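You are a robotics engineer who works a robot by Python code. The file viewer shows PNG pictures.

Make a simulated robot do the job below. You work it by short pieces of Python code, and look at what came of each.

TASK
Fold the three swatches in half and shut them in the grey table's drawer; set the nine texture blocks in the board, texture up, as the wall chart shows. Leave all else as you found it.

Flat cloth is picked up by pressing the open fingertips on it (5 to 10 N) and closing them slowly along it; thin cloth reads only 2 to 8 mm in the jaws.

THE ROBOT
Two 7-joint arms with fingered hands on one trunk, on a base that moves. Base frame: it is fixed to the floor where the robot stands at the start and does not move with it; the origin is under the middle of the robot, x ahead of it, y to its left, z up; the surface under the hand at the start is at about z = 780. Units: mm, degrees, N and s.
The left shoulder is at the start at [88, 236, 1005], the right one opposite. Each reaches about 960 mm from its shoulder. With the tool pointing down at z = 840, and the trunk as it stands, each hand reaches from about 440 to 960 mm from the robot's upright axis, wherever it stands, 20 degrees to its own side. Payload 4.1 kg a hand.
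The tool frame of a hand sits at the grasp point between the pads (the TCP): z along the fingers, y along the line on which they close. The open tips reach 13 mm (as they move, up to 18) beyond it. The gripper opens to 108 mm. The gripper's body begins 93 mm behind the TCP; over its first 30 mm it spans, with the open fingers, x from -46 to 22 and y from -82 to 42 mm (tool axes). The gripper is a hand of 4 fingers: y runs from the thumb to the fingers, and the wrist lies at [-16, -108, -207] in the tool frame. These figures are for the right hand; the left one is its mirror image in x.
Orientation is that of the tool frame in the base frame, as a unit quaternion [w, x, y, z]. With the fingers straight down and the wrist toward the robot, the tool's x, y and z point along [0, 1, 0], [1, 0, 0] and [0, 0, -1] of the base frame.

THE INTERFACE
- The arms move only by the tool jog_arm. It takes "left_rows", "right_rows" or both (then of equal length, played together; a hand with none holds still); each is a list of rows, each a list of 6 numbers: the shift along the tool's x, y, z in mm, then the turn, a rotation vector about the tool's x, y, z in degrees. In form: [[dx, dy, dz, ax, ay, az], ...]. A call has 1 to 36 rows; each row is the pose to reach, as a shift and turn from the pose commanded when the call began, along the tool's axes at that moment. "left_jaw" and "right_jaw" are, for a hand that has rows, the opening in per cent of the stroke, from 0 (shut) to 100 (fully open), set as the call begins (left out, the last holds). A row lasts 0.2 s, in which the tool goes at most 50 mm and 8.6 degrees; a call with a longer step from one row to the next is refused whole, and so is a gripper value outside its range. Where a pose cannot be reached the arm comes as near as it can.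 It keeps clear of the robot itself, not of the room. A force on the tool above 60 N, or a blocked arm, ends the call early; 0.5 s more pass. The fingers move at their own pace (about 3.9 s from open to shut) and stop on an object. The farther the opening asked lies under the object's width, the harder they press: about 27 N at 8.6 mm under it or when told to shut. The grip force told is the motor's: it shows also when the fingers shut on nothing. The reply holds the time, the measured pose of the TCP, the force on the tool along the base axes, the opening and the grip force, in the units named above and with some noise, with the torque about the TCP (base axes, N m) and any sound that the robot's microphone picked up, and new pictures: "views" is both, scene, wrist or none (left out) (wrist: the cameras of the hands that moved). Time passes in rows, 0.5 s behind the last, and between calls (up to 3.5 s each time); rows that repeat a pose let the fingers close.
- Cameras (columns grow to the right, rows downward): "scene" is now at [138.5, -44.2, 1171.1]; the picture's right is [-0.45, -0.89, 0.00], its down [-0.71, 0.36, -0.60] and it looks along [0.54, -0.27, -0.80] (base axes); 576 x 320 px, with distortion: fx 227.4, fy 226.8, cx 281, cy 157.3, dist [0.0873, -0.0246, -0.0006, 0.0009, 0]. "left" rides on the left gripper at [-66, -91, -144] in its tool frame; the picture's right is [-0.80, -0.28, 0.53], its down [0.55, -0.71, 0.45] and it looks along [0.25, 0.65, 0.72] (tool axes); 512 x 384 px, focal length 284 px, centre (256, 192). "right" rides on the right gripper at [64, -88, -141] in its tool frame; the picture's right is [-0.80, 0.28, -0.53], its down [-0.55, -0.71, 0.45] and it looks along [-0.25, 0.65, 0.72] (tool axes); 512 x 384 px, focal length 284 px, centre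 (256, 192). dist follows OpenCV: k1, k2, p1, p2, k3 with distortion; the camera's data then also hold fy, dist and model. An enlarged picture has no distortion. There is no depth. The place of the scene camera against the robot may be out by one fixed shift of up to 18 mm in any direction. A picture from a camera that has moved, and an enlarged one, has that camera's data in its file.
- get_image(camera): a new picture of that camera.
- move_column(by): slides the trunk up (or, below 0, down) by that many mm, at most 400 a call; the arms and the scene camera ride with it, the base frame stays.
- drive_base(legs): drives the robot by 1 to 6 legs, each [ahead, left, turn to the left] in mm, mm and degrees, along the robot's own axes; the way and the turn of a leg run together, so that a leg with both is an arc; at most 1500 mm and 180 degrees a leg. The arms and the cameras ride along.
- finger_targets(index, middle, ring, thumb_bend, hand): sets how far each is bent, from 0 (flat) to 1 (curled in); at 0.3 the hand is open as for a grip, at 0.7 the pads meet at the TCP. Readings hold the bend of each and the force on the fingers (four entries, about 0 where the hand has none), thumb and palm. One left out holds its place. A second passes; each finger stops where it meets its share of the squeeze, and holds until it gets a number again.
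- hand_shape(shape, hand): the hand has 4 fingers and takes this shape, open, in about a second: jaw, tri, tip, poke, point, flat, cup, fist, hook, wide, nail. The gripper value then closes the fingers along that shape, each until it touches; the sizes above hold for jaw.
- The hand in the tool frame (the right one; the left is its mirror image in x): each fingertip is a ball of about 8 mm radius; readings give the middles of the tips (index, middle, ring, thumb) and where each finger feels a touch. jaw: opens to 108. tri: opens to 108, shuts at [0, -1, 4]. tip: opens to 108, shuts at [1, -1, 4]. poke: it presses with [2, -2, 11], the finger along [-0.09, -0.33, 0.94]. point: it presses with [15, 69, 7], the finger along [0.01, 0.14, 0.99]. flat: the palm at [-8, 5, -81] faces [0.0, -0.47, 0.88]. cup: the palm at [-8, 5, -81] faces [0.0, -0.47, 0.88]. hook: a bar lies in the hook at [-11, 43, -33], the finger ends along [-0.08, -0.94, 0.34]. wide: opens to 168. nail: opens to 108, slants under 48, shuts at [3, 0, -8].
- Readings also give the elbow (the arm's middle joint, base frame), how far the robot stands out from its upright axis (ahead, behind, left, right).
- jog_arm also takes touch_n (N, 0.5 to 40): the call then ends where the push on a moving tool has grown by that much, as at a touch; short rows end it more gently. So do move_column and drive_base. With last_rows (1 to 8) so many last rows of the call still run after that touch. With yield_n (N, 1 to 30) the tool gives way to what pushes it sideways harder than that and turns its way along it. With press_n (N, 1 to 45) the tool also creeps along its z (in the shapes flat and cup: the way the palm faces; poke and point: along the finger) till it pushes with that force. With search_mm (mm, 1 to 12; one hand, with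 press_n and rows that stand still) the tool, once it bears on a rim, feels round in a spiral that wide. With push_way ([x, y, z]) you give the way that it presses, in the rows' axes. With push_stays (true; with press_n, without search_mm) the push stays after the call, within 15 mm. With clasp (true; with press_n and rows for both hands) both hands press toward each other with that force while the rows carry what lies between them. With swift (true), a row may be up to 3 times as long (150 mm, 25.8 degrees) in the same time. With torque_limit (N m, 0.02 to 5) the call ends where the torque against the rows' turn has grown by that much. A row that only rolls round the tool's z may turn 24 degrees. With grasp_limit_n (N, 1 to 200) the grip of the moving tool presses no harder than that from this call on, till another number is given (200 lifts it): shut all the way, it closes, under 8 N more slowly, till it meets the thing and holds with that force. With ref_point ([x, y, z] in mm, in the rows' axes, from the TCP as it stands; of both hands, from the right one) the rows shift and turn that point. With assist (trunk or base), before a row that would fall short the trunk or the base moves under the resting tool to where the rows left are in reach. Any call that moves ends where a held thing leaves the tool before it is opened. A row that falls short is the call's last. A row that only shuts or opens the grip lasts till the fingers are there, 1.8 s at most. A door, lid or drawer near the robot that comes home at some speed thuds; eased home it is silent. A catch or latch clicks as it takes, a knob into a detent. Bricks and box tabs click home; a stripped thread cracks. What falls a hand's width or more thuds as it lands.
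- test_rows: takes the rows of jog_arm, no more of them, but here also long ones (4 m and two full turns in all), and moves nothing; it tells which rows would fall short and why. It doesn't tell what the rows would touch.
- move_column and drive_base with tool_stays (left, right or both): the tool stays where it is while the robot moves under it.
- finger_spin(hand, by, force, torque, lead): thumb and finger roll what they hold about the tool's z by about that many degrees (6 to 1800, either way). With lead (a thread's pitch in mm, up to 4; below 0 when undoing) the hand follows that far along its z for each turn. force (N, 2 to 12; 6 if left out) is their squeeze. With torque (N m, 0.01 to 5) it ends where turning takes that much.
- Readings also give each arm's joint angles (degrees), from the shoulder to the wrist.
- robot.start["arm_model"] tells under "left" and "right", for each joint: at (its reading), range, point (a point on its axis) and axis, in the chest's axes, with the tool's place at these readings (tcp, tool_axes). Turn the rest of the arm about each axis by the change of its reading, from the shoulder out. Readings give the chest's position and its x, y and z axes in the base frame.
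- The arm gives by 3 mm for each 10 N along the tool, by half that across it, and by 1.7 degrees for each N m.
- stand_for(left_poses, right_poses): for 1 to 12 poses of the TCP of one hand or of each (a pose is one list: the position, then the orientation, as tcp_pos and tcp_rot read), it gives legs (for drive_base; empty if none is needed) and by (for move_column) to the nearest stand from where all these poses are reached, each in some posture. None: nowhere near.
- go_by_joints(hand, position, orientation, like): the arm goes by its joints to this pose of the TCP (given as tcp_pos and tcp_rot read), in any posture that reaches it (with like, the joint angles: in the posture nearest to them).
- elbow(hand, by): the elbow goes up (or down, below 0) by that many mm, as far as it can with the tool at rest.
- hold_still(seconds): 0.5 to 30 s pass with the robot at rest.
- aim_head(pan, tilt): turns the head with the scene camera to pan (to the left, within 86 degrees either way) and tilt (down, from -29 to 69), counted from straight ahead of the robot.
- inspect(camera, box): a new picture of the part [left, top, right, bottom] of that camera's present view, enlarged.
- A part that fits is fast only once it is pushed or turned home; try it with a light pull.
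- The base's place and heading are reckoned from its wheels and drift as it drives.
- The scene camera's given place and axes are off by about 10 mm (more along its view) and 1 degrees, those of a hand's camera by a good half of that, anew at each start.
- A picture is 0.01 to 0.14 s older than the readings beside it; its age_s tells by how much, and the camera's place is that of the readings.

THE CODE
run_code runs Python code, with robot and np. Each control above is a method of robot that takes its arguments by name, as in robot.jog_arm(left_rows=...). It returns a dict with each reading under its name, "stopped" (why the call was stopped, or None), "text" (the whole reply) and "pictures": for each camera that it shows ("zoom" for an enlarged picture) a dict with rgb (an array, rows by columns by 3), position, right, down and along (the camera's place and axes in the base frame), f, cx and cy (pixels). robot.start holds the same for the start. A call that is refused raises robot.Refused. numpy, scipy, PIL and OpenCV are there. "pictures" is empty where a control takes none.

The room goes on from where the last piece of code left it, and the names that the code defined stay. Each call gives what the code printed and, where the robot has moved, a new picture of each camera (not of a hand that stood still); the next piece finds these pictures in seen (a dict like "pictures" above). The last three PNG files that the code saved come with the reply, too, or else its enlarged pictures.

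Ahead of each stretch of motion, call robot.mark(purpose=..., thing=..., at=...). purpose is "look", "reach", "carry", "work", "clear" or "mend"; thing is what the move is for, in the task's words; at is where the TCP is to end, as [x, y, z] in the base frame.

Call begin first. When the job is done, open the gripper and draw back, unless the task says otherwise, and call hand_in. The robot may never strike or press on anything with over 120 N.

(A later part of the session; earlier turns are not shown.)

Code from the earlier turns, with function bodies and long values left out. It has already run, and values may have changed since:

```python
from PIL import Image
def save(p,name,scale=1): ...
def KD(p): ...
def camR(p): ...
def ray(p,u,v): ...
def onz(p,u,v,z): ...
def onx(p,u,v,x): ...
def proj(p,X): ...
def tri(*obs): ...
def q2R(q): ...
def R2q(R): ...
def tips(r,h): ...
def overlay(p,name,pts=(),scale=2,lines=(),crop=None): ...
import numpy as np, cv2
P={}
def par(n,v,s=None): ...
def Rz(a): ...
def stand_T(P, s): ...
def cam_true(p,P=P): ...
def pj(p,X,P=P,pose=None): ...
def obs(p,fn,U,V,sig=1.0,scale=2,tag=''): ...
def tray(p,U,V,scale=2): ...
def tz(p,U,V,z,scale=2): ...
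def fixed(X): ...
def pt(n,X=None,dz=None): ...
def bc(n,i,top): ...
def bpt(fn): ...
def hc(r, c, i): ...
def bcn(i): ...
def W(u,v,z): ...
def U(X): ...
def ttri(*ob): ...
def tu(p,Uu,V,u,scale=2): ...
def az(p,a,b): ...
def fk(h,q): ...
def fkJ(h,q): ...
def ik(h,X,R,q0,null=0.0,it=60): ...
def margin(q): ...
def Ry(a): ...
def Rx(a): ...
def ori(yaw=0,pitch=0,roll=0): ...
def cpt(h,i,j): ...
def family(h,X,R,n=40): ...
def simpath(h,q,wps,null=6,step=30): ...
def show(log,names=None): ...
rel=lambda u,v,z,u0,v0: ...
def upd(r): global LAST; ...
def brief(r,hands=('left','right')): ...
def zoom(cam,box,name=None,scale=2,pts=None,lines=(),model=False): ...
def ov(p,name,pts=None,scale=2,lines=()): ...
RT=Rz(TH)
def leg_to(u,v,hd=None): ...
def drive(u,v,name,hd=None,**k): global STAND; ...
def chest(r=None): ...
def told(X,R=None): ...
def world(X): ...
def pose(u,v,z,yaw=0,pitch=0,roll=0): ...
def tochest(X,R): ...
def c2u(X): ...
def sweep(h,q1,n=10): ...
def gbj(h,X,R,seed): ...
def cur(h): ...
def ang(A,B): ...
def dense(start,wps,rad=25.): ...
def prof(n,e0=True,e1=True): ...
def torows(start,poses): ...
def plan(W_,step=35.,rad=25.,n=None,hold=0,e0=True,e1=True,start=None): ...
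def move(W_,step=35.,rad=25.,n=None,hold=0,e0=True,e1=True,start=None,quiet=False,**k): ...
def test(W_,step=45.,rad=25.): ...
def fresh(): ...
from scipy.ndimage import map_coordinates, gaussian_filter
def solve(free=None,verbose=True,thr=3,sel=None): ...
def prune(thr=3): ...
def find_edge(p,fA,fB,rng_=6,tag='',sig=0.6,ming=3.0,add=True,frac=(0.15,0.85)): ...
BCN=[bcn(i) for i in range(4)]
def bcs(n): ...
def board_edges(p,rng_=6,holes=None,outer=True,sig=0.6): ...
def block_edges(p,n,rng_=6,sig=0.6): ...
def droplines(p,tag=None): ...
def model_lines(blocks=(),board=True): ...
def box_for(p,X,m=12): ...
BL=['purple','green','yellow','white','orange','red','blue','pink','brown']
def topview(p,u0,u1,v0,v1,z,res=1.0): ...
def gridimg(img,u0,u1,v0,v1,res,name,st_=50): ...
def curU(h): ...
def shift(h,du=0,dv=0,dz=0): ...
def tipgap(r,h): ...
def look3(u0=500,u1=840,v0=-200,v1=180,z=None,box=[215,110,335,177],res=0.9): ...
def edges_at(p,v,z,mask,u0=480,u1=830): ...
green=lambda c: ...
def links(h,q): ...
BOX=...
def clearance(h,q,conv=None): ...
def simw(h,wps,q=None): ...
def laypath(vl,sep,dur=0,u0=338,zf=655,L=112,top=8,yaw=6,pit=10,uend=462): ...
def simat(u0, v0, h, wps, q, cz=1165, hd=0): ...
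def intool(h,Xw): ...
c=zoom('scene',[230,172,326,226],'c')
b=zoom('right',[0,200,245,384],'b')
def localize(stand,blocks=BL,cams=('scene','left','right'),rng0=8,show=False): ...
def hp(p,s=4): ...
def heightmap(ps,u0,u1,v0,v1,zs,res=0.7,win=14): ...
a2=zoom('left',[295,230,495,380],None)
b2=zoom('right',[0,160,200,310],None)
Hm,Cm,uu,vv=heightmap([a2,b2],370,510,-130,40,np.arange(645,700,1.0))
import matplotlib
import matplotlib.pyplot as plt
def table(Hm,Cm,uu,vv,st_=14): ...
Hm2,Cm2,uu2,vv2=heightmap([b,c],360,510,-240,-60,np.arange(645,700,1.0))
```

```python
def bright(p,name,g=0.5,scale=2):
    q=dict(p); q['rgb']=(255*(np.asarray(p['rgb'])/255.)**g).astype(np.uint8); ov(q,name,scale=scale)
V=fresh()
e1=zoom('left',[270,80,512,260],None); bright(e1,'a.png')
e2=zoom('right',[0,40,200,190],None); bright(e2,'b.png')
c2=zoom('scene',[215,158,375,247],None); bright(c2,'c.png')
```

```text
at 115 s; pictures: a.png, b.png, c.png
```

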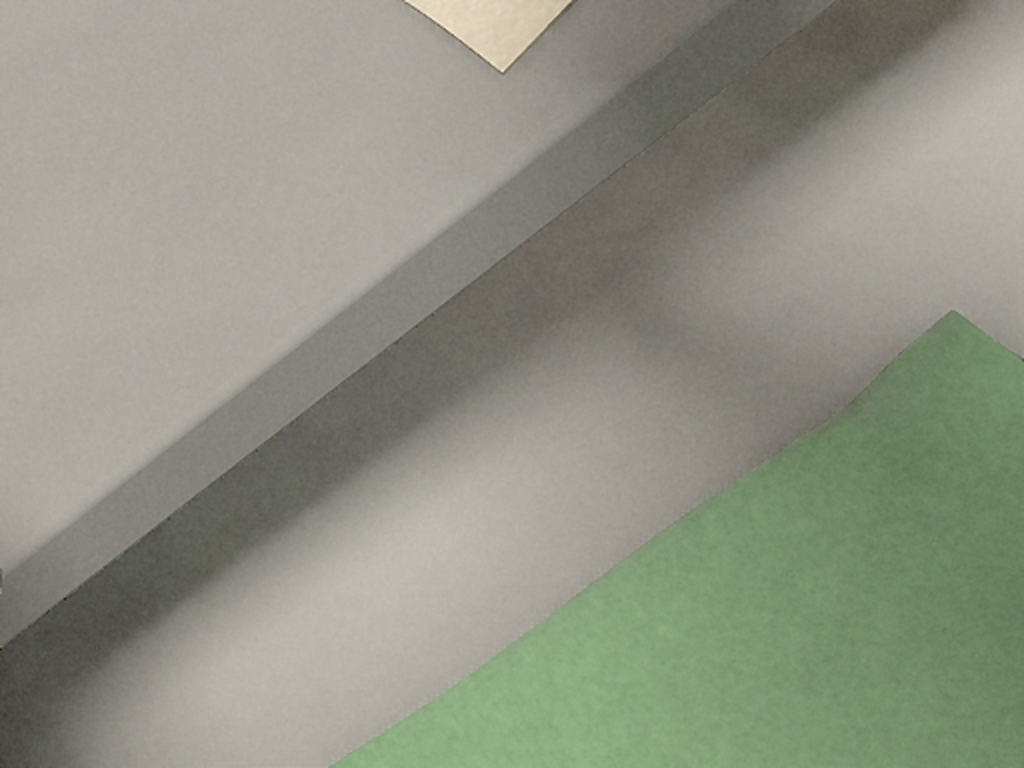

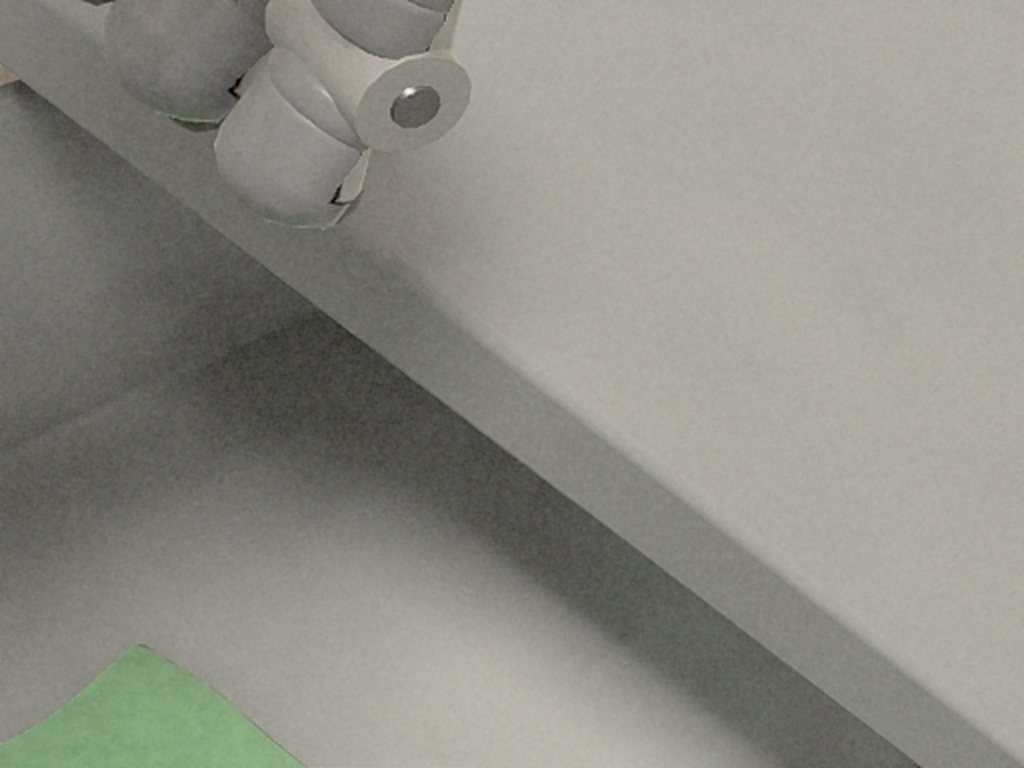

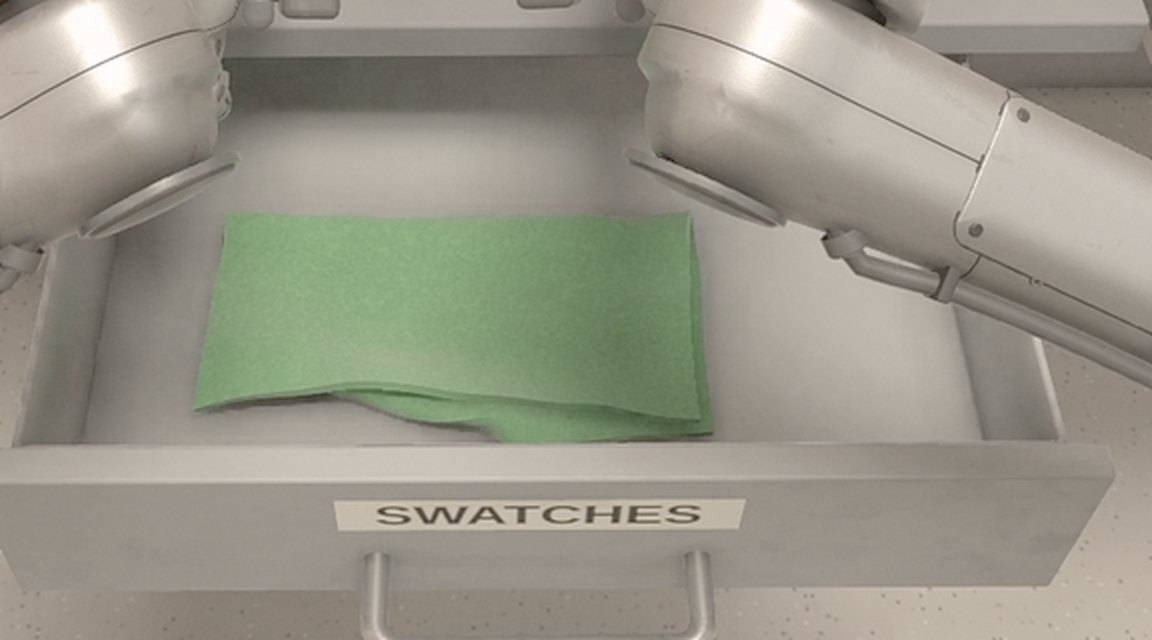

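```python
X,R=cur('right'); p=dict(V['right']); Rc_=camR(p); rel_o=R.T@(np.array(p['position'])-X); rel_R=R.T@Rc_
X2=W(468.3,-191.1,680.9); R2_=RT@ori(6,7); C2=R2_@rel_R
p.update(position=X2+R2_@rel_o,right=C2[:,0],down=C2[:,1],along=C2[:,2])
print('back junction',U(tz(p,400,180,653)),U(tz(p,590,340,653)),U(tz(p,220,50,653)),'shadow',U(tz(p,400,280,653)))
wps=[pose(350,-190,800,6,0),pose(345,-190,740,6,0),pose(255,-190,740,6,0)]
simw('right',wps); test({'right':wps})
```

```text
back junction [634.9 -65.1 653. ] [ 632.2 -206.1  653. ] [620.9  39.5 653. ] shadow [ 564.8 -103.2  653. ]
   right [ 28  31 -57 130   8 -97  66] m14 e0 elb [ 123. -506.  878.] [(169, 'flange', 'dfront'), (173, 'fore', 'dfront'), (174, 'cam', 'dfront')]
   right [ 24  32 -61 124   2 -89  67] m16 e0 elb [  95. -512.  864.] [(111, 'flange', 'dfront'), (118, 'cam', 'dfront'), (145, 'fore', 'dfront')]
   right [ 16  32 -68 134  -8 -95  69] m10 e0 elb [  41. -520.  844.] [(149, 'flange', 'dfront'), (170, 'cam', 'dfront'), (188, 'flange', 'handle')]
every row is in reach
right fingertips at the last pose, as now bent (base frame): [[253.0, -213.0, 736.0], [253.0, -232.0, 736.0], [253.0, -250.0, 740.0], [202.0, -223.0, 737.0]]
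at 115 s; pictures: scene
```

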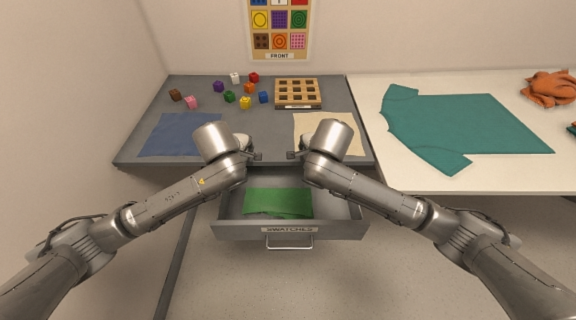

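```python
w1=[pose(380,-185,830,2,3),pose(306,-180,790,0,6),pose(306,-180,744,0,6)]; w2=[pose(232,-180,744,0,10)]
simw('right',w1+w2); t=test({'right':w1+w2})
if 'every row' in t['text']:
    robot.mark(purpose='mend',thing='drawer',at=list(w2[0][0]))
    r=move({'right':w1},step=25,rad=20)
    r=move({'right':w2},step=6,touch_n=14,e0=False)
    print(r['right_fingertips'],r['right_finger forces'])
    c=zoom('scene',[200,170,400,281],'c')
```

```text
right [  32   29  -55  128    7 -101   68] m14 e0 elb [ 147. -490.  887.] [(166, 'fore', 'dfront'), (171, 'elbow', 'dfront'), (181, 'upper', 'dfront')]
   right [  23   29  -66  133   -9 -102   73] m11 e0 elb [  90. -494.  853.] [(168, 'flange', 'dfront'), (174, 'cam', 'dfront'), (188, 'fore', 'dfront')]
   right [ 20  29 -68 127 -12 -94  75] m14 e0 elb [  68. -501.  846.] [(127, 'flange', 'dfront'), (136, 'cam', 'dfront'), (172, 'wrist', 'dfront')]
   right [ 12  30 -76 132 -28 -97  76] m12 e0 elb [  11. -506.  828.] [(178, 'flange', 'dfront'), (193, 'cam', 'dfront'), (199, 'flange', 'handle')]
every row is in reach
right fingertips at the last pose, as now bent (base frame): [[233.0, -203.0, 744.0], [230.0, -222.0, 744.0], [227.0, -240.0, 748.0], [181.0, -208.0, 736.0]]
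rows 11
t 117.4 stopped None
  right uvz [ 304.1 -181.5  744.6] F [-1.3, -1.3, 2.3] open 34.1 grip 0.0 q [ 21  30 -68 127 -12 -95  76] elb [  70.  -505.2  847. ]
   ["right joints allow a turn about the tool's z of: [50.0, -110.0]", 'stops so far: 1']
rows 14
t 121.0 stopped None
  right uvz [ 233.4 -181.6  743.3] F [9.1, -1.0, -1.4] open 34.3 grip 0.1 q [ 14  30 -77 132 -28 -98  78] elb [  19.3 -510.5  831. ]
   ["right joints allow a turn about the tool's z of: [60.0, -140.0]", 'stops so far: 1']
[[7.7, 25.7, 3.7], [-8.8, 25.4, 4.3], [-28.5, 26.2, 0.0], [-1.9, -25.6, 2.5]] [3.7, 3.6, 1.2, 0.0, 0.0, 0.0]
at 121 s; pictures: scene, right, c.png
```

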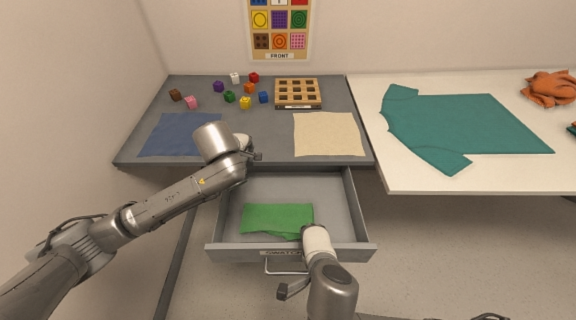

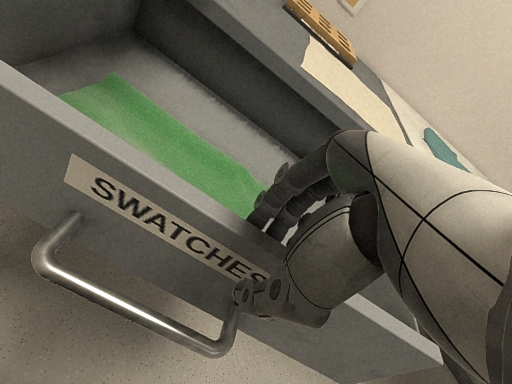

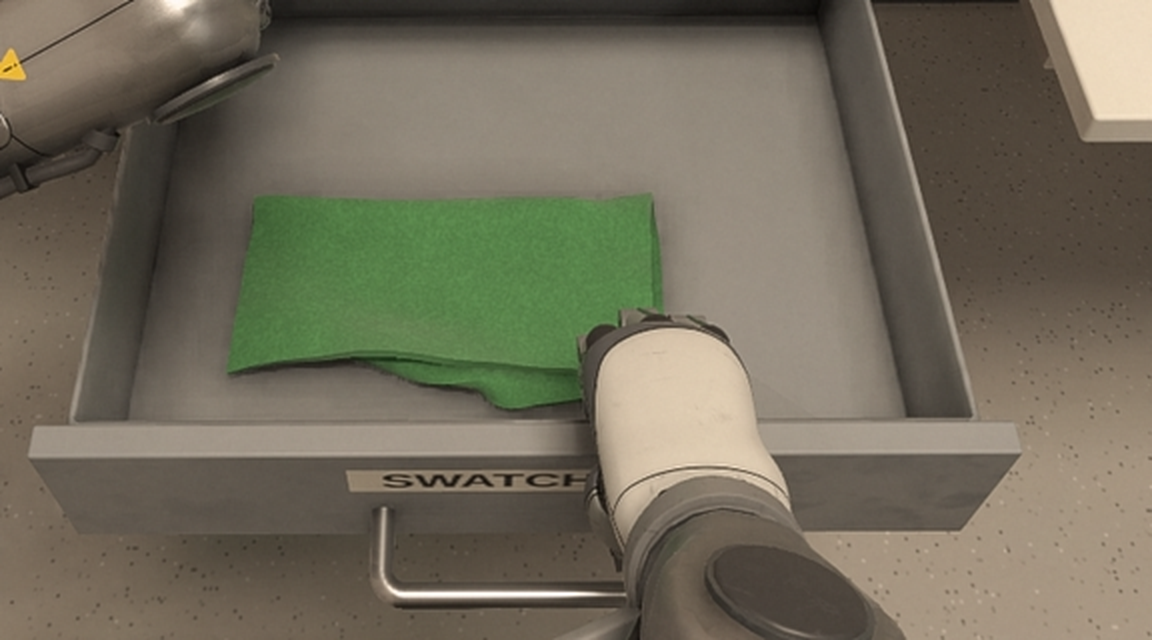

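```python
V=fresh()
print('front top',U(tz(c,29,457,755)),U(tz(c,1020,452,755)),U(tz(c,34,427,755)),U(tz(c,1014,423,755)))
print('back',U(tz(c,300,19,653)),U(tz(c,818,15,653)))
e1=upd(robot.get_image(camera='left'))['pictures']['left']
print('crease L',ttri((c,257,196),(V['right'],113*2,73*2))[0]@RT,'R',U(tz(c,652,193,668)),'L668',U(tz(c,257,196,668)),'mid',U(tz(c,450,199,668)))
print('near',U(tz(c,228,374,660)),U(tz(c,510,409,656)),U(tz(c,570,370,662)))
ov(e1,'a.png')
```

```text
front top [234.5  96.6 755. ] [ 232.9 -363.8  755. ] [248.5  97.2 755. ] [ 246.5 -364.8  755. ]
back [572.4   7.4 653. ] [ 572.4 -351.   653. ]
crease L [422.7  20.8 669.4] R [ 423.8 -220.   668. ] L668 [423.9  20.4 668. ] mid [420.8 -97.1 668. ]
near [315.4  26.6 660. ] [ 295.8 -130.4  656. ] [ 315.1 -164.2  662. ]
at 121 s; pictures: a.png
```

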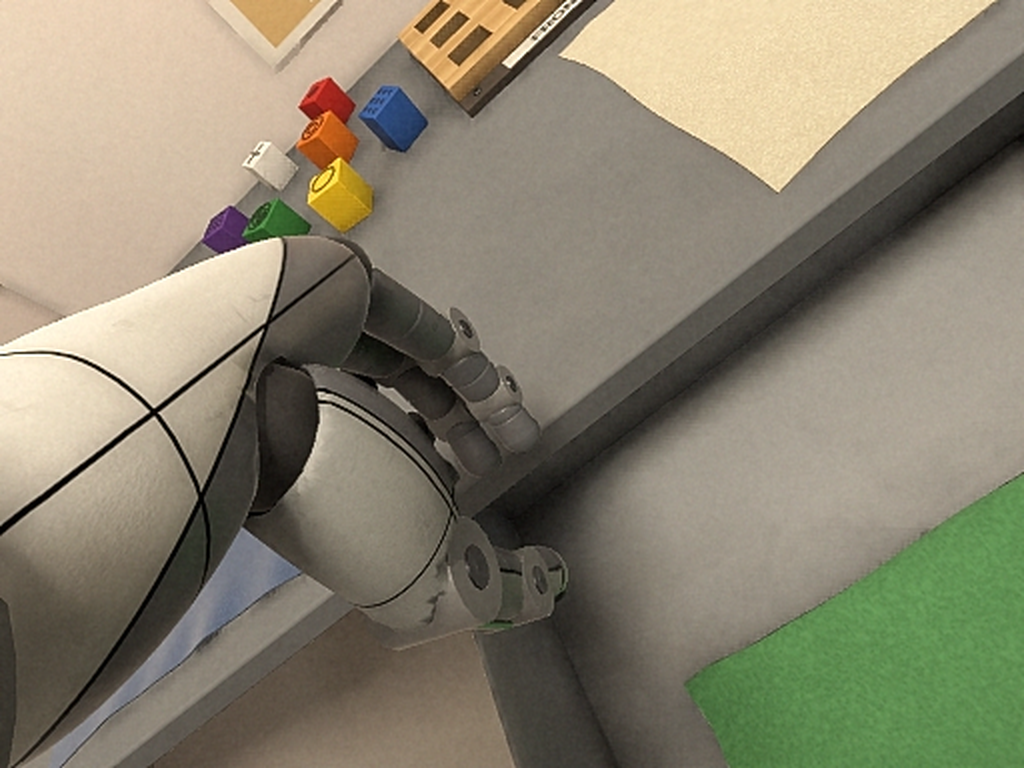

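```python
BOX['dfront']=([234,-367,645],[248,97,755]); BOX['dL']=([248,78,645],[575,84,742]); BOX['dR']=([248,-357,645],[575,-351,742]); BOX['handle']=([187,-212,672],[234,-60,684])
gl=pose(410,-8,674,-5,-6.5); gr=pose(410,-190,674,5,-6.5)
WL=[pose(425,-8,790,-5,-3),pose(410,-8,720,-5,-6.5),gl]; WR=[pose(242,-181,748,0,10),pose(244,-182,795,1,8),pose(380,-190,785,5,-3),pose(410,-190,720,5,-6.5),gr]
simw('left',WL); simw('right',WR)
robot.mark(purpose='mend',thing='green swatch',at=list(gl[0]))
r=move({'left':WL,'right':WR},step=25,rad=12,left_jaw=40,right_jaw=40)
r=upd(robot.jog_arm(left_rows=[[0,0,2,0,0,0]]+[[0,0,3.5,0,0,0]]*4,right_rows=[[0,0,2,0,0,0]]+[[0,0,3.5,0,0,0]]*4,press_n=4)); brief(r)
for h in ['left','right']: print(r[h+'_finger forces'],U(world(tips(r,h))))
a=zoom('left',[200,170,360,320],'a'); b=zoom('right',[150,170,330,350],'b')
```

```text
left [ 33  31 -51 118  16 -91  61] m24 e0 elb [152. 285. 894.] [(118, 'elbow', 'wall'), (128, 'upper', 'wall'), (135, 'fore', 'dfront')]
   left [ 29  30 -54 112  15 -85  61] m26 e0 elb [129. 284. 877.] [(95, 'fore', 'dfront'), (108, 'wrist', 'dfront'), (110, 'fore', 'dL')]
   left [ 27  29 -57 106  12 -78  61] m33 e0 elb [116. 279. 866.] [(60, 'fore', 'dfront'), (63, 'wrist', 'dfront'), (75, 'fore', 'dL')]
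   right [ 14  30 -75 132 -26 -97  76] m12 e0 elb [  21. -507.  832.] [(127, 'flange', 'dfront'), (136, 'cam', 'dfront'), (172, 'wrist', 'dfront')]
   right [  16   27  -71  139  -21 -105   70] m5 e0 elb [  41. -491.  831.] [(168, 'flange', 'dfront'), (170, 'fore', 'dfront'), (175, 'cam', 'dfront')]
   right [ 29  28 -53 123  11 -96  62] m7 e0 elb [ 128. -489.  873.] [(118, 'fore', 'dfront'), (135, 'elbow', 'dfront'), (137, 'fore', 'dR')]
   right [ 29  27 -54 110  13 -86  61] m23 e0 elb [ 130. -481.  871.] [(90, 'fore', 'dfront'), (107, 'fore', 'dR'), (109, 'wrist', 'dfront')]
   right [ 27  26 -56 104  10 -79  61] m32 e0 elb [ 117. -477.  861.] [(59, 'fore', 'dfront'), (64, 'wrist', 'dfront'), (84, 'fore', 'dR')]
rows 15
t 124.6 stopped None
  left uvz [407.2  -8.9 674.4] F [-0.5, 0.2, 0.1] open 42.5 grip 0.1 q [ 26  28 -55 106  11 -79  60] elb [106.9 274.3 862. ]
  right uvz [ 406.  -191.7  674.5] F [-0.2, -1.4, 1.8] open 42.0 grip 0.2 q [ 28  27 -58 106  11 -80  63] elb [ 119. -486.  864.]
   ["left joints allow a turn about the tool's z of: [230.0, -30.0]", "right joints allow a turn about the tool's z of: [30.0, -230.0]", 'stops so far: 1']
t 126.0 stopped None
  left uvz [405.7  -9.3 667.7] F [1.3, 1.3, 0.7] open 42.7 grip 0.1 q [ 25  28 -56 106  10 -78  60] elb [104.1 273.  860. ]
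  right uvz [ 405.4 -191.8  669.6] F [-0.3, -1.0, 2.0] open 42.0 grip 0.1 q [ 27  27 -58 105  10 -79  63] elb [ 117.  -486.3  863. ]
   ["left joints allow a turn about the tool's z of: [230.0, -30.0]", "right joints allow a turn about the tool's z of: [30.0, -230.0]", 'stops so far: 1']
[0.1, 0.0, 0.1, 0.0, 0.0, 0.0] [[435.5 -18.9 660. ]
 [435.6  -0.3 660.2]
 [439.1  16.3 663.8]
 [377.8  -3.6 667.6]]
[0.1, 0.0, 0.1, 0.1, 0.0, 0.0] [[ 433.8 -179.1  662.6]
 [ 435.6 -197.4  662.4]
 [ 437.7 -214.9  666.3]
 [ 377.7 -195.8  669.7]]
at 126 s; pictures: scene, right, left, a.png, b.png
```

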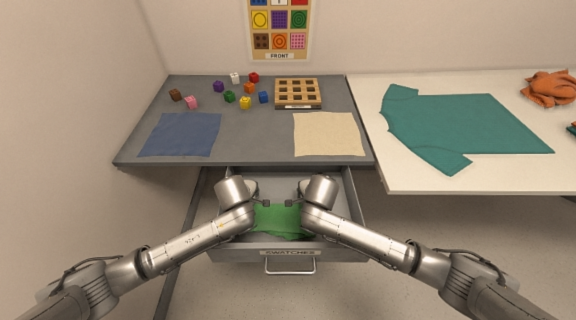

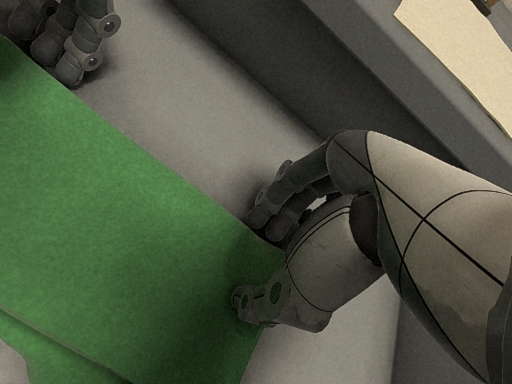

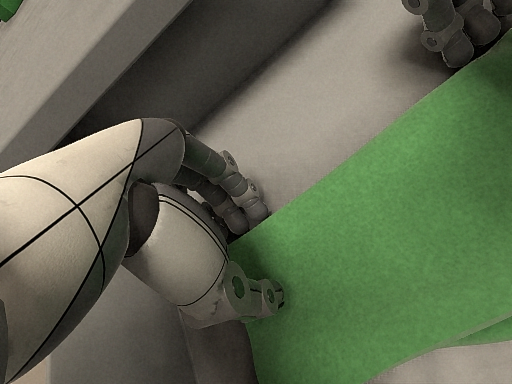

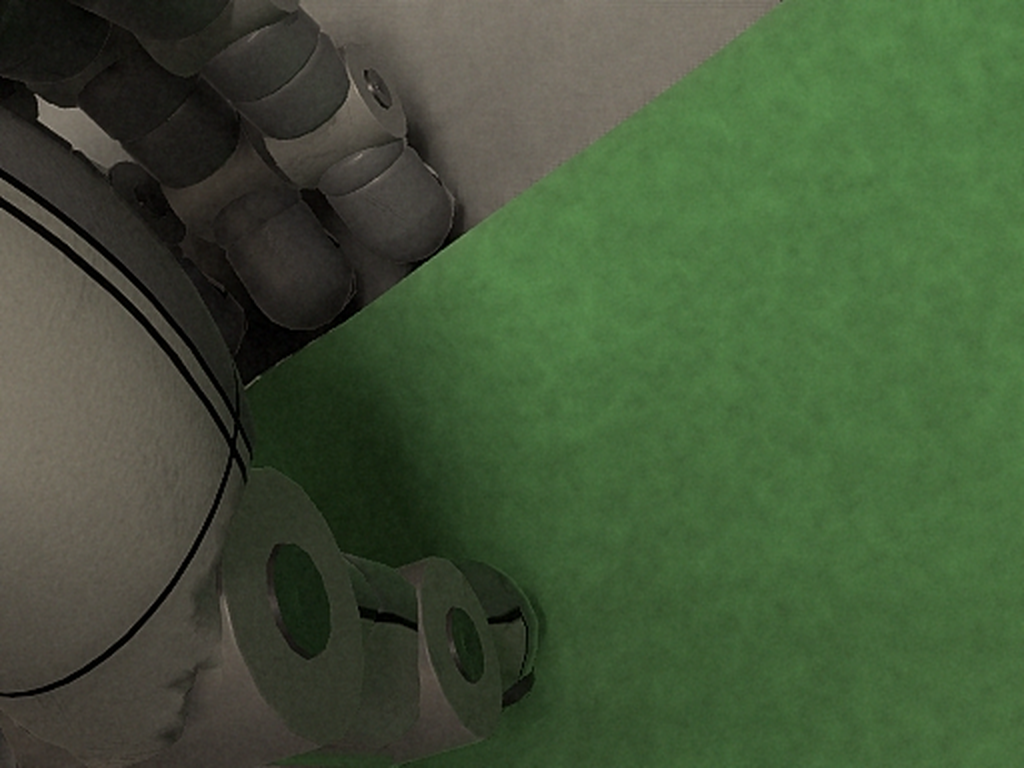

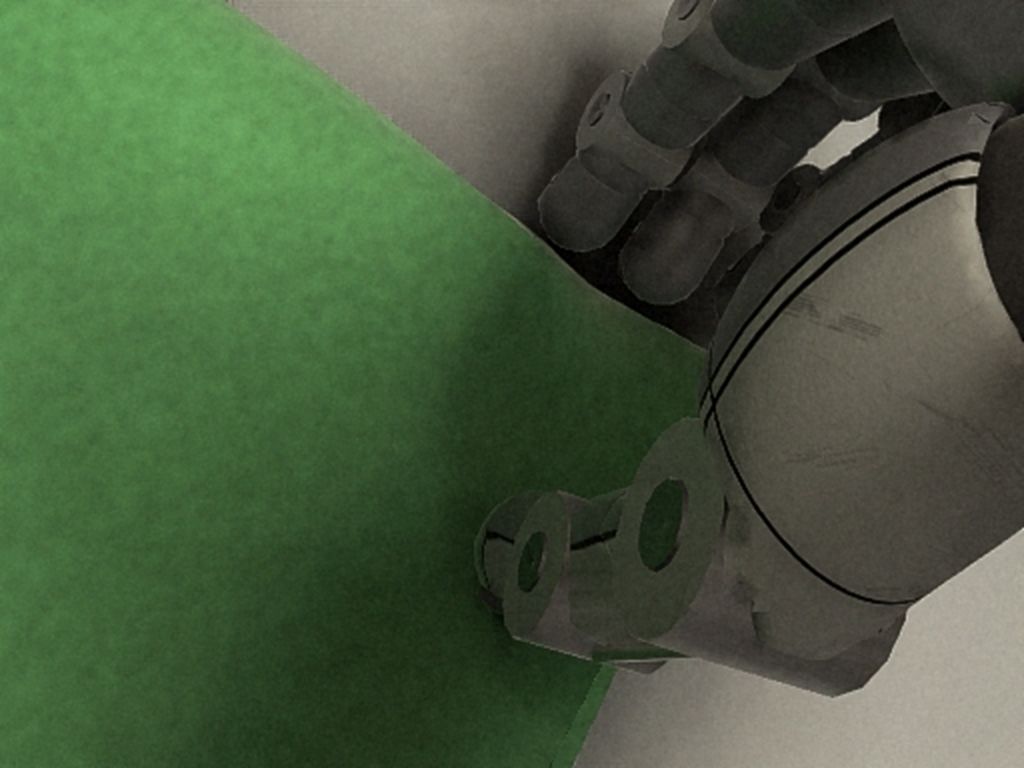

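```python
r=upd(robot.jog_arm(left_rows=[[0,0,1.5,0,0,0]]*5,right_rows=[[0,0,3,0,0,0]]*5,press_n=5)); brief(r)
for h in ['left','right']: print(r[h+'_finger forces'],U(world(tips(r,h))))
def rowsW(h,ds):
    X,R=cur(h); return [[float(x) for x in R.T@W(*d)]+[0,0,0] for d in ds]
ok=all(r[h+'_ft_force'][2]>2.5 for h in ['left','right'])
if ok:
    ds=[(-18*min(k/6.5,1),0,0.8*min(k/6.5,1)) for k in range(1,11)]
    r=upd(robot.jog_arm(left_rows=rowsW('left',ds),right_rows=rowsW('right',ds),left_jaw=0,right_jaw=0)); brief(r)
    for h in ['left','right']: print(r[h+'_fingertips'],tipgap(r,h))
    a=zoom('left',[200,170,360,320],'a'); b=zoom('right',[150,170,330,350],'b')
```

```text
t 127.2 stopped None
  left uvz [406.1  -9.1 666. ] F [1.2, 0.5, 4.7] open 43.7 grip 0.1 q [ 25  28 -56 105  10 -78  60] elb [103.1 272.8 859. ]
  right uvz [ 405.4 -191.6  665.6] F [0.1, -2.4, 3.7] open 42.7 grip 0.1 q [ 27  27 -58 104  10 -78  63] elb [ 115.9 -485.4  862. ]
   ["left joints allow a turn about the tool's z of: [230.0, -30.0]", "right joints allow a turn about the tool's z of: [30.0, -230.0]", 'stops so far: 1']
[2.9, 0.0, 0.1, 0.0, 0.0, 0.0] [[435.4 -19.9 659.1]
 [436.1  -0.  658.6]
 [439.6  16.6 662.2]
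 [378.3  -3.3 665.8]]
[2.0, 0.1, 0.1, 0.0, 0.0, 0.0] [[ 433.8 -178.9  658.6]
 [ 435.6 -197.2  658.5]
 [ 437.7 -214.7  662.3]
 [ 377.  -194.8  666.1]]
t 129.7 stopped None
  left uvz [387.8  -9.6 667.4] F [0.2, -0.2, 3.5] open 0.0 grip 26.6 q [ 24  29 -56 108   9 -80  61] elb [ 92.5 276.6 855. ]
  right uvz [ 387.  -190.8  666.5] F [-0.4, -1.6, 3.7] open 0.0 grip 26.9 q [ 26  27 -59 107   8 -80  63] elb [ 104.2 -488.9  857. ]
   ["left joints allow a turn about the tool's z of: [240.0, -30.0]", "right joints allow a turn about the tool's z of: [30.0, -240.0]", 'stops so far: 1']
[[-8.5, 4.0, 5.0], [6.4, 7.2, 6.8], [27.0, 0.8, 0.8], [0.1, -12.7, 4.0]] [18.8 21.1]
[[9.6, 4.7, 5.4], [-7.7, 7.2, 3.9], [-26.5, 1.0, 1.4], [0.3, -13.2, 3.6]] [20.3 21.9]
at 130 s; pictures: scene, right, left, a.png, b.png
```

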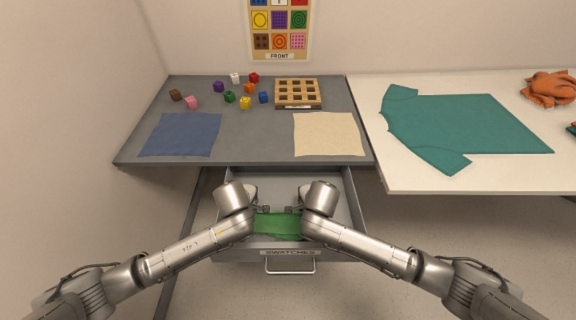

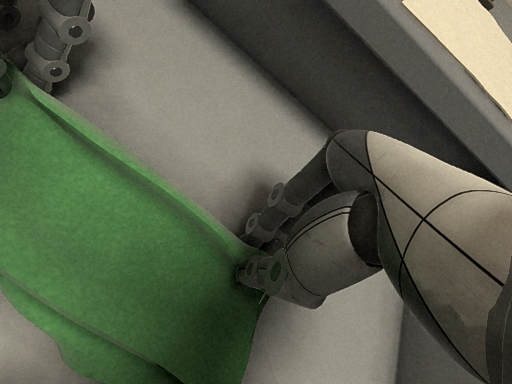

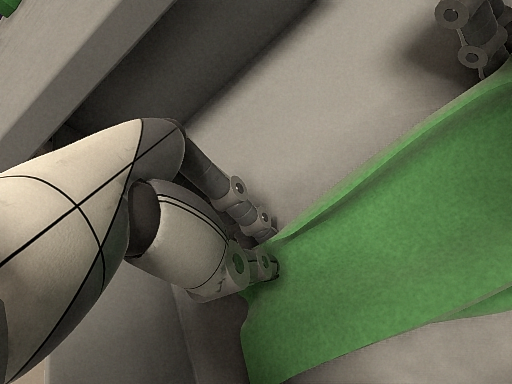

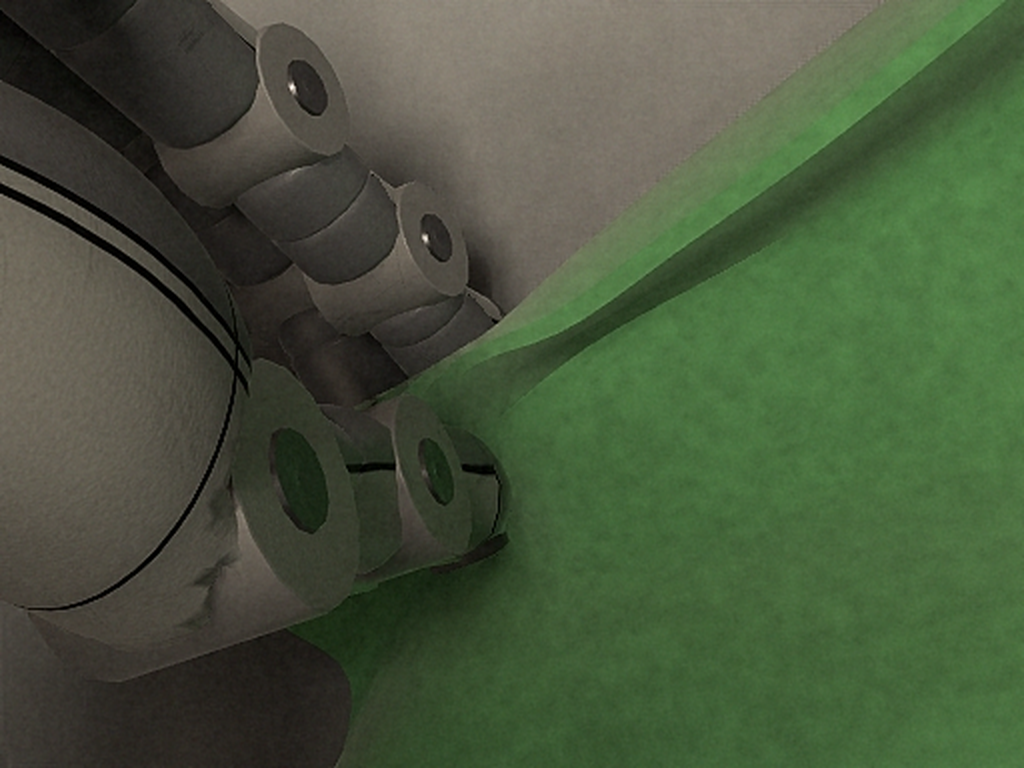

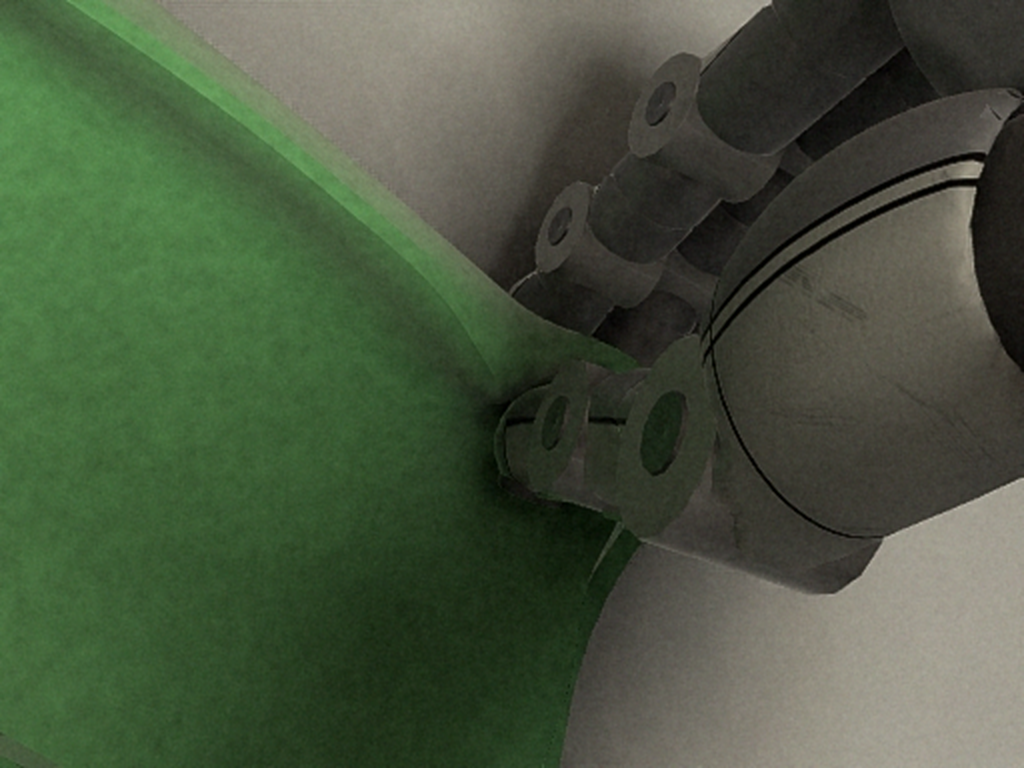

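```python
keys=[(375,690,-5),(352,728,-2),(425,728,2),(470,685,7),(472,676,8)]
robot.mark(purpose='mend',thing='green swatch',at=list(told(W(472,-8,676))))
r=move({'left':[pose(u,-8,z,-5,p) for u,z,p in keys],'right':[pose(u,-190,z,5,p) for u,z,p in keys]},step=11,rad=14)
for h in ['left','right']: print(tipgap(r,h))
V=look3(280,560,-280,100,z=659,box=[200,160,400,271])
```

```text
rows 22
t 135.6 stopped None
  left uvz [470.4  -8.4 674. ] F [-1.1, 1.7, 0.6] open 0.0 grip 26.9 q [ 26  27 -55  98  -3 -65  64] elb [105.8 267.1 858. ]
  right uvz [ 471.9 -192.3  673.9] F [-1.3, -1.4, 1.0] open 0.0 grip 27.2 q [ 28  26 -58  96  -4 -66  66] elb [ 118.  -478.1  860. ]
   ["left joints allow a turn about the tool's z of: [70.0, -40.0]", "right joints allow a turn about the tool's z of: [40.0, -70.0]", 'stops so far: 1']
[16.9 22.7]
[18.7 21.7]
at 136 s; pictures: scene, right, left, t.png, top2.png
```

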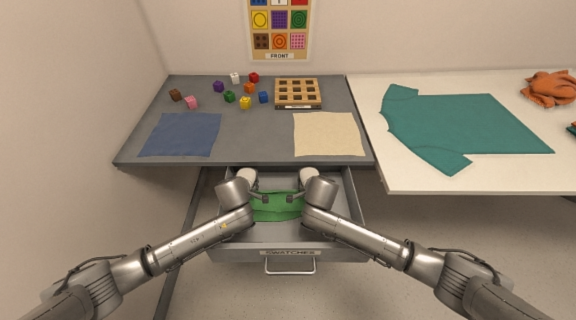

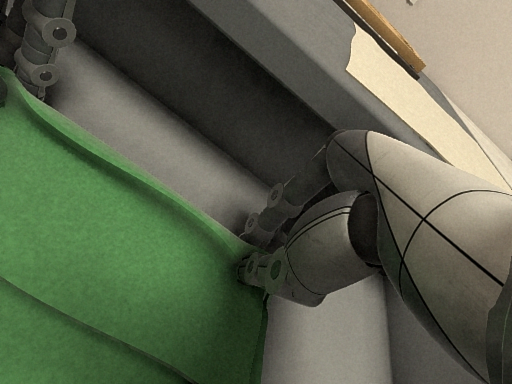

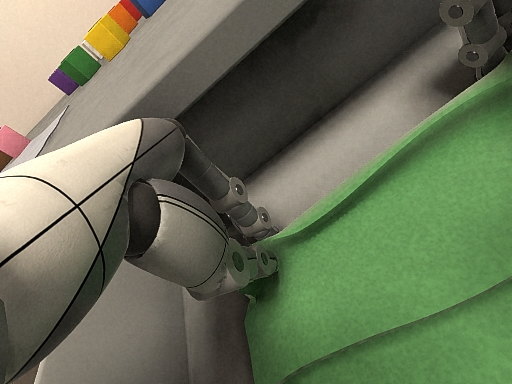

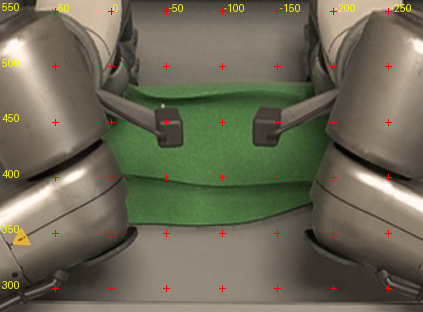

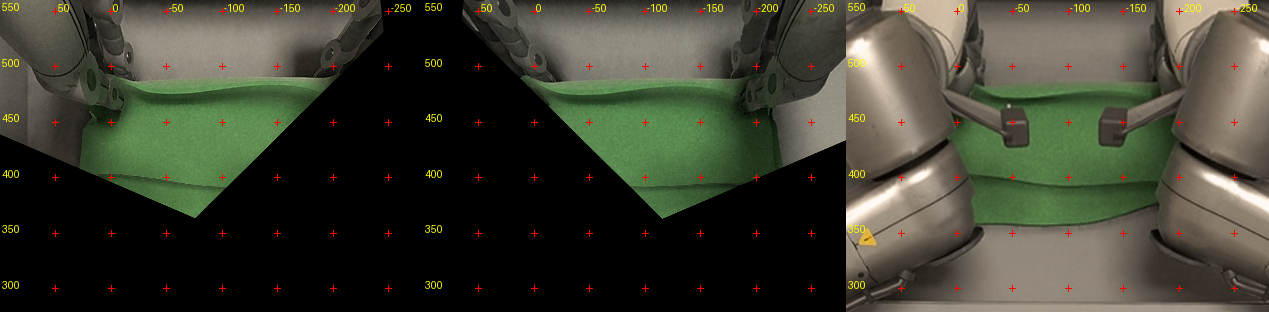

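```python
r=move({'left':[shift('left',4,0,0)],'right':[shift('right',3,0,0)]},n=3,hold=3,left_jaw=30,right_jaw=30)
keys=[(472,705,10),(445,712,3)]
r=move({'left':[pose(u,-8,z,-5,p) for u,z,p in keys],'right':[pose(u,-190,z,5,p) for u,z,p in keys]},step=16,rad=12)
V=look3(280,560,-280,100,z=659,box=[200,160,400,271])
```

```text
rows 6
t 137.3 stopped None
  left uvz [474.4  -8.1 674.2] F [0.1, 1.9, -1.4] open 34.1 grip 0.1 q [ 26  27 -55  97  -3 -64  64] elb [107.9 266.4 859. ]
  right uvz [ 474.8 -192.6  674. ] F [-1.7, -1.7, 0.2] open 30.0 grip 2.4 q [ 28  26 -58  96  -3 -65  66] elb [ 120.  -477.8  861. ]
   ["left joints allow a turn about the tool's z of: [70.0, -40.0]", "right joints allow a turn about the tool's z of: [40.0, -70.0]", 'stops so far: 1']
rows 7
t 139.2 stopped None
  left uvz [443.1  -9.7 711.7] F [-0.6, -0.8, 0.3] open 33.8 grip 0.0 q [ 26  29 -54 107   3 -76  61] elb [110.9 274.8 864. ]
  right uvz [ 443.9 -191.   712. ] F [-0.8, -0.7, 0.3] open 32.6 grip 0.1 q [ 29  28 -57 106   3 -77  64] elb [ 125.2 -487.3  869. ]
   ["left joints allow a turn about the tool's z of: [250.0, -30.0]", "right joints allow a turn about the tool's z of: [30.0, -250.0]", 'stops so far: 1']
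at 139 s; pictures: scene, right, left, t.png, top2.png
```

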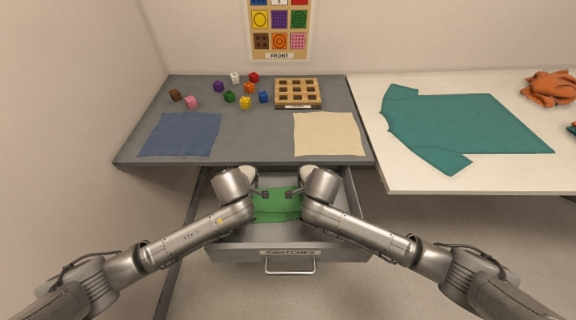

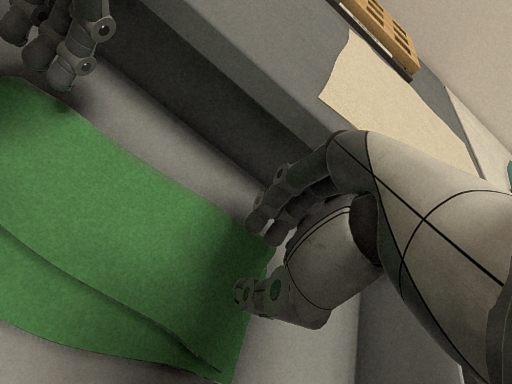

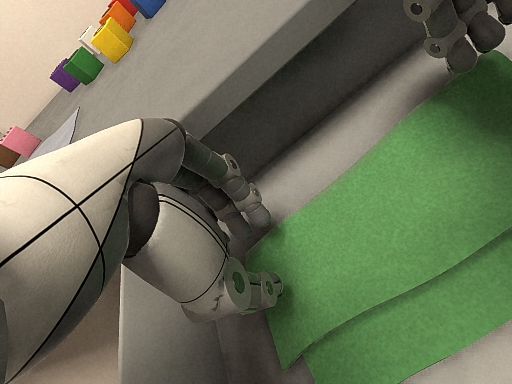

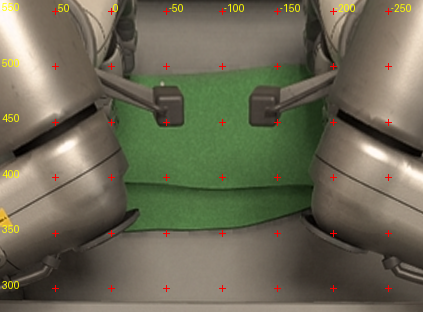

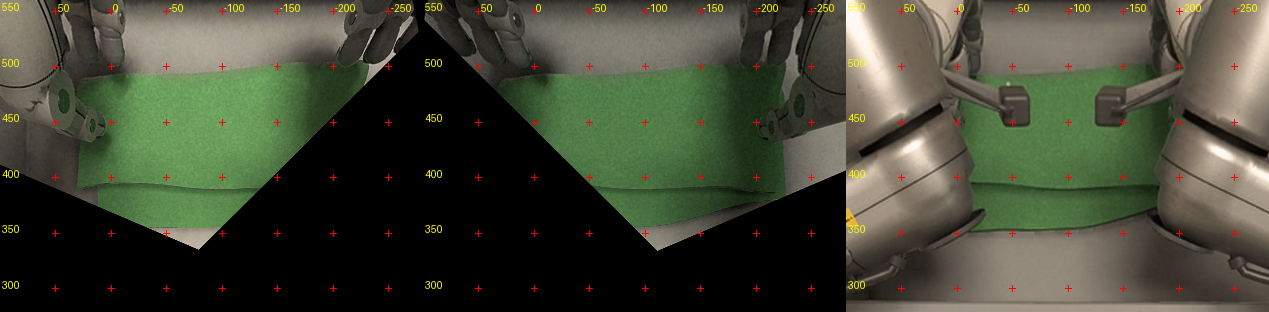

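```python
robot.mark(purpose='mend',thing='green swatch',at=list(told(W(395,-20,669))))
r=move({'left':[pose(432,-12,672,-5,1)],'right':[pose(432,-186,672,5,1)]},step=12)
r=upd(robot.jog_arm(left_rows=[[0,0,2,0,0,0]]*3,right_rows=[[0,0,2,0,0,0]]*3,press_n=4)); brief(r)
r=move({'left':[shift('left',-40,-9,-0.3)],'right':[shift('right',-10,0,-0.3)]},step=7,press_n=4)
V=look3(280,560,-280,100,z=659,box=[200,160,400,271])
```

```text
rows 6
t 140.9 stopped None
  left uvz [430.4 -13.1 672. ] F [0.8, 0.2, -0.2] open 33.8 grip 0.0 q [ 25  28 -56 103   2 -72  62] elb [ 99.3 270.4 856. ]
  right uvz [ 430.6 -187.3  671.9] F [0.6, -2.7, 2.1] open 32.6 grip 0.1 q [ 27  27 -59 102   2 -73  65] elb [ 113.5 -482.7  860. ]
   ["left joints allow a turn about the tool's z of: [240.0, -30.0]", "right joints allow a turn about the tool's z of: [30.0, -240.0]", 'stops so far: 1']
t 142.0 stopped None
  left uvz [430.5 -13.  667.9] F [0.1, 2.1, 6.1] open 33.4 grip 0.0 q [ 24  27 -56 102   2 -72  62] elb [ 97.5 269.1 855. ]
  right uvz [ 430.7 -187.2  670. ] F [0.2, -2.6, 3.0] open 31.7 grip 0.1 q [ 27  27 -59 102   2 -73  65] elb [ 113.4 -481.7  860. ]
   ["left joints allow a turn about the tool's z of: [240.0, -30.0]", "right joints allow a turn about the tool's z of: [30.0, -240.0]", 'stops so far: 1']
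rows 9
t 144.3 stopped None
  left uvz [391.2 -22.4 668. ] F [0.2, 2.6, 2.8] open 33.6 grip 6.0 q [ 21  27 -57 108  -2 -75  63] elb [ 73.2 270.1 843. ]
  right uvz [ 421.1 -187.2  669.3] F [0.9, -1.5, 4.4] open 31.9 grip 0.1 q [ 26  27 -59 103   1 -74  65] elb [ 106.6 -483.5  857. ]
   ["left joints allow a turn about the tool's z of: [250.0, -40.0]", "right joints allow a turn about the tool's z of: [30.0, -250.0]", 'stops so far: 1']
at 144 s; pictures: scene, right, left, t.png, top2.png
```

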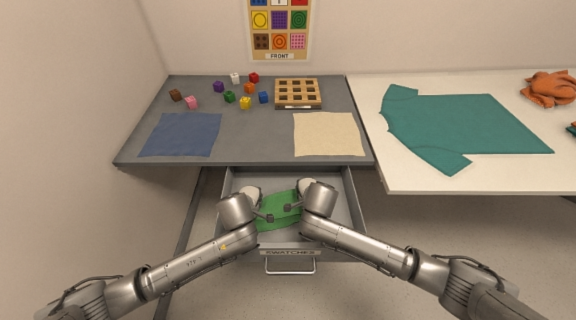

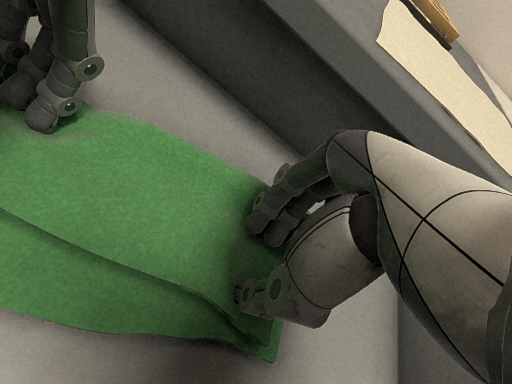

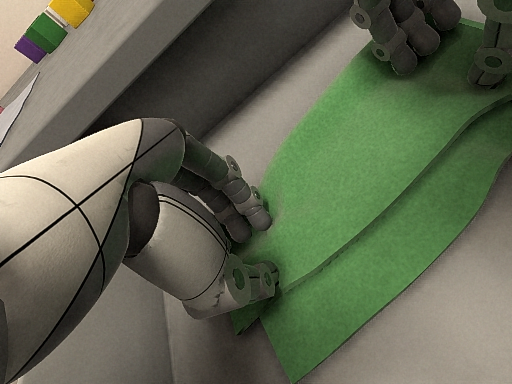

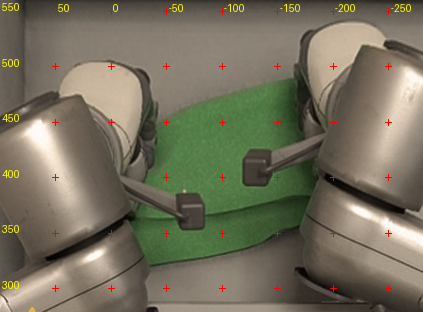

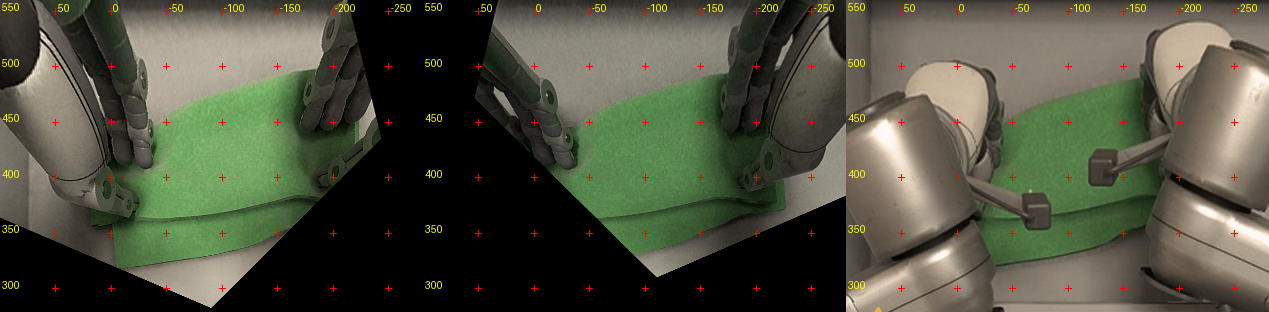

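```python
robot.mark(purpose='mend',thing='green swatch',at=list(told(W(373,-20,668))))
r=move({'left':[shift('left',0,0,16),pose(373,-20,688,-3,3)]},n=5,rad=8,left_jaw=41)
V={k:upd(robot.get_image(camera=k))['pictures'][k] for k in ['left','right']}
a=zoom('left',[190,190,430,370],'a'); b=zoom('right',[0,70,200,300],'b')
ims=[]
for p in (V['left'],V['right']):
    gridimg(topview(p,300,520,-160,60,657,0.4),300,520,-160,60,0.4,'/tmp/t.png',20); ims.append(np.array(Image.open('/tmp/t.png')))
Image.fromarray(np.hstack(ims)).save('top2.png')
```

```text
rows 5
t 146.0 stopped None
  left uvz [370.5 -20.8 686.2] F [0.0, 1.6, -0.9] open 44.6 grip 0.0 q [ 18  27 -57 113  -6 -79  65] elb [ 56.7 273.1 837. ]
   ["left joints allow a turn about the tool's z of: [270.0, -40.0]", 'stops so far: 1']
at 146 s; pictures: scene, left, b.png, t.png, top2.png
```

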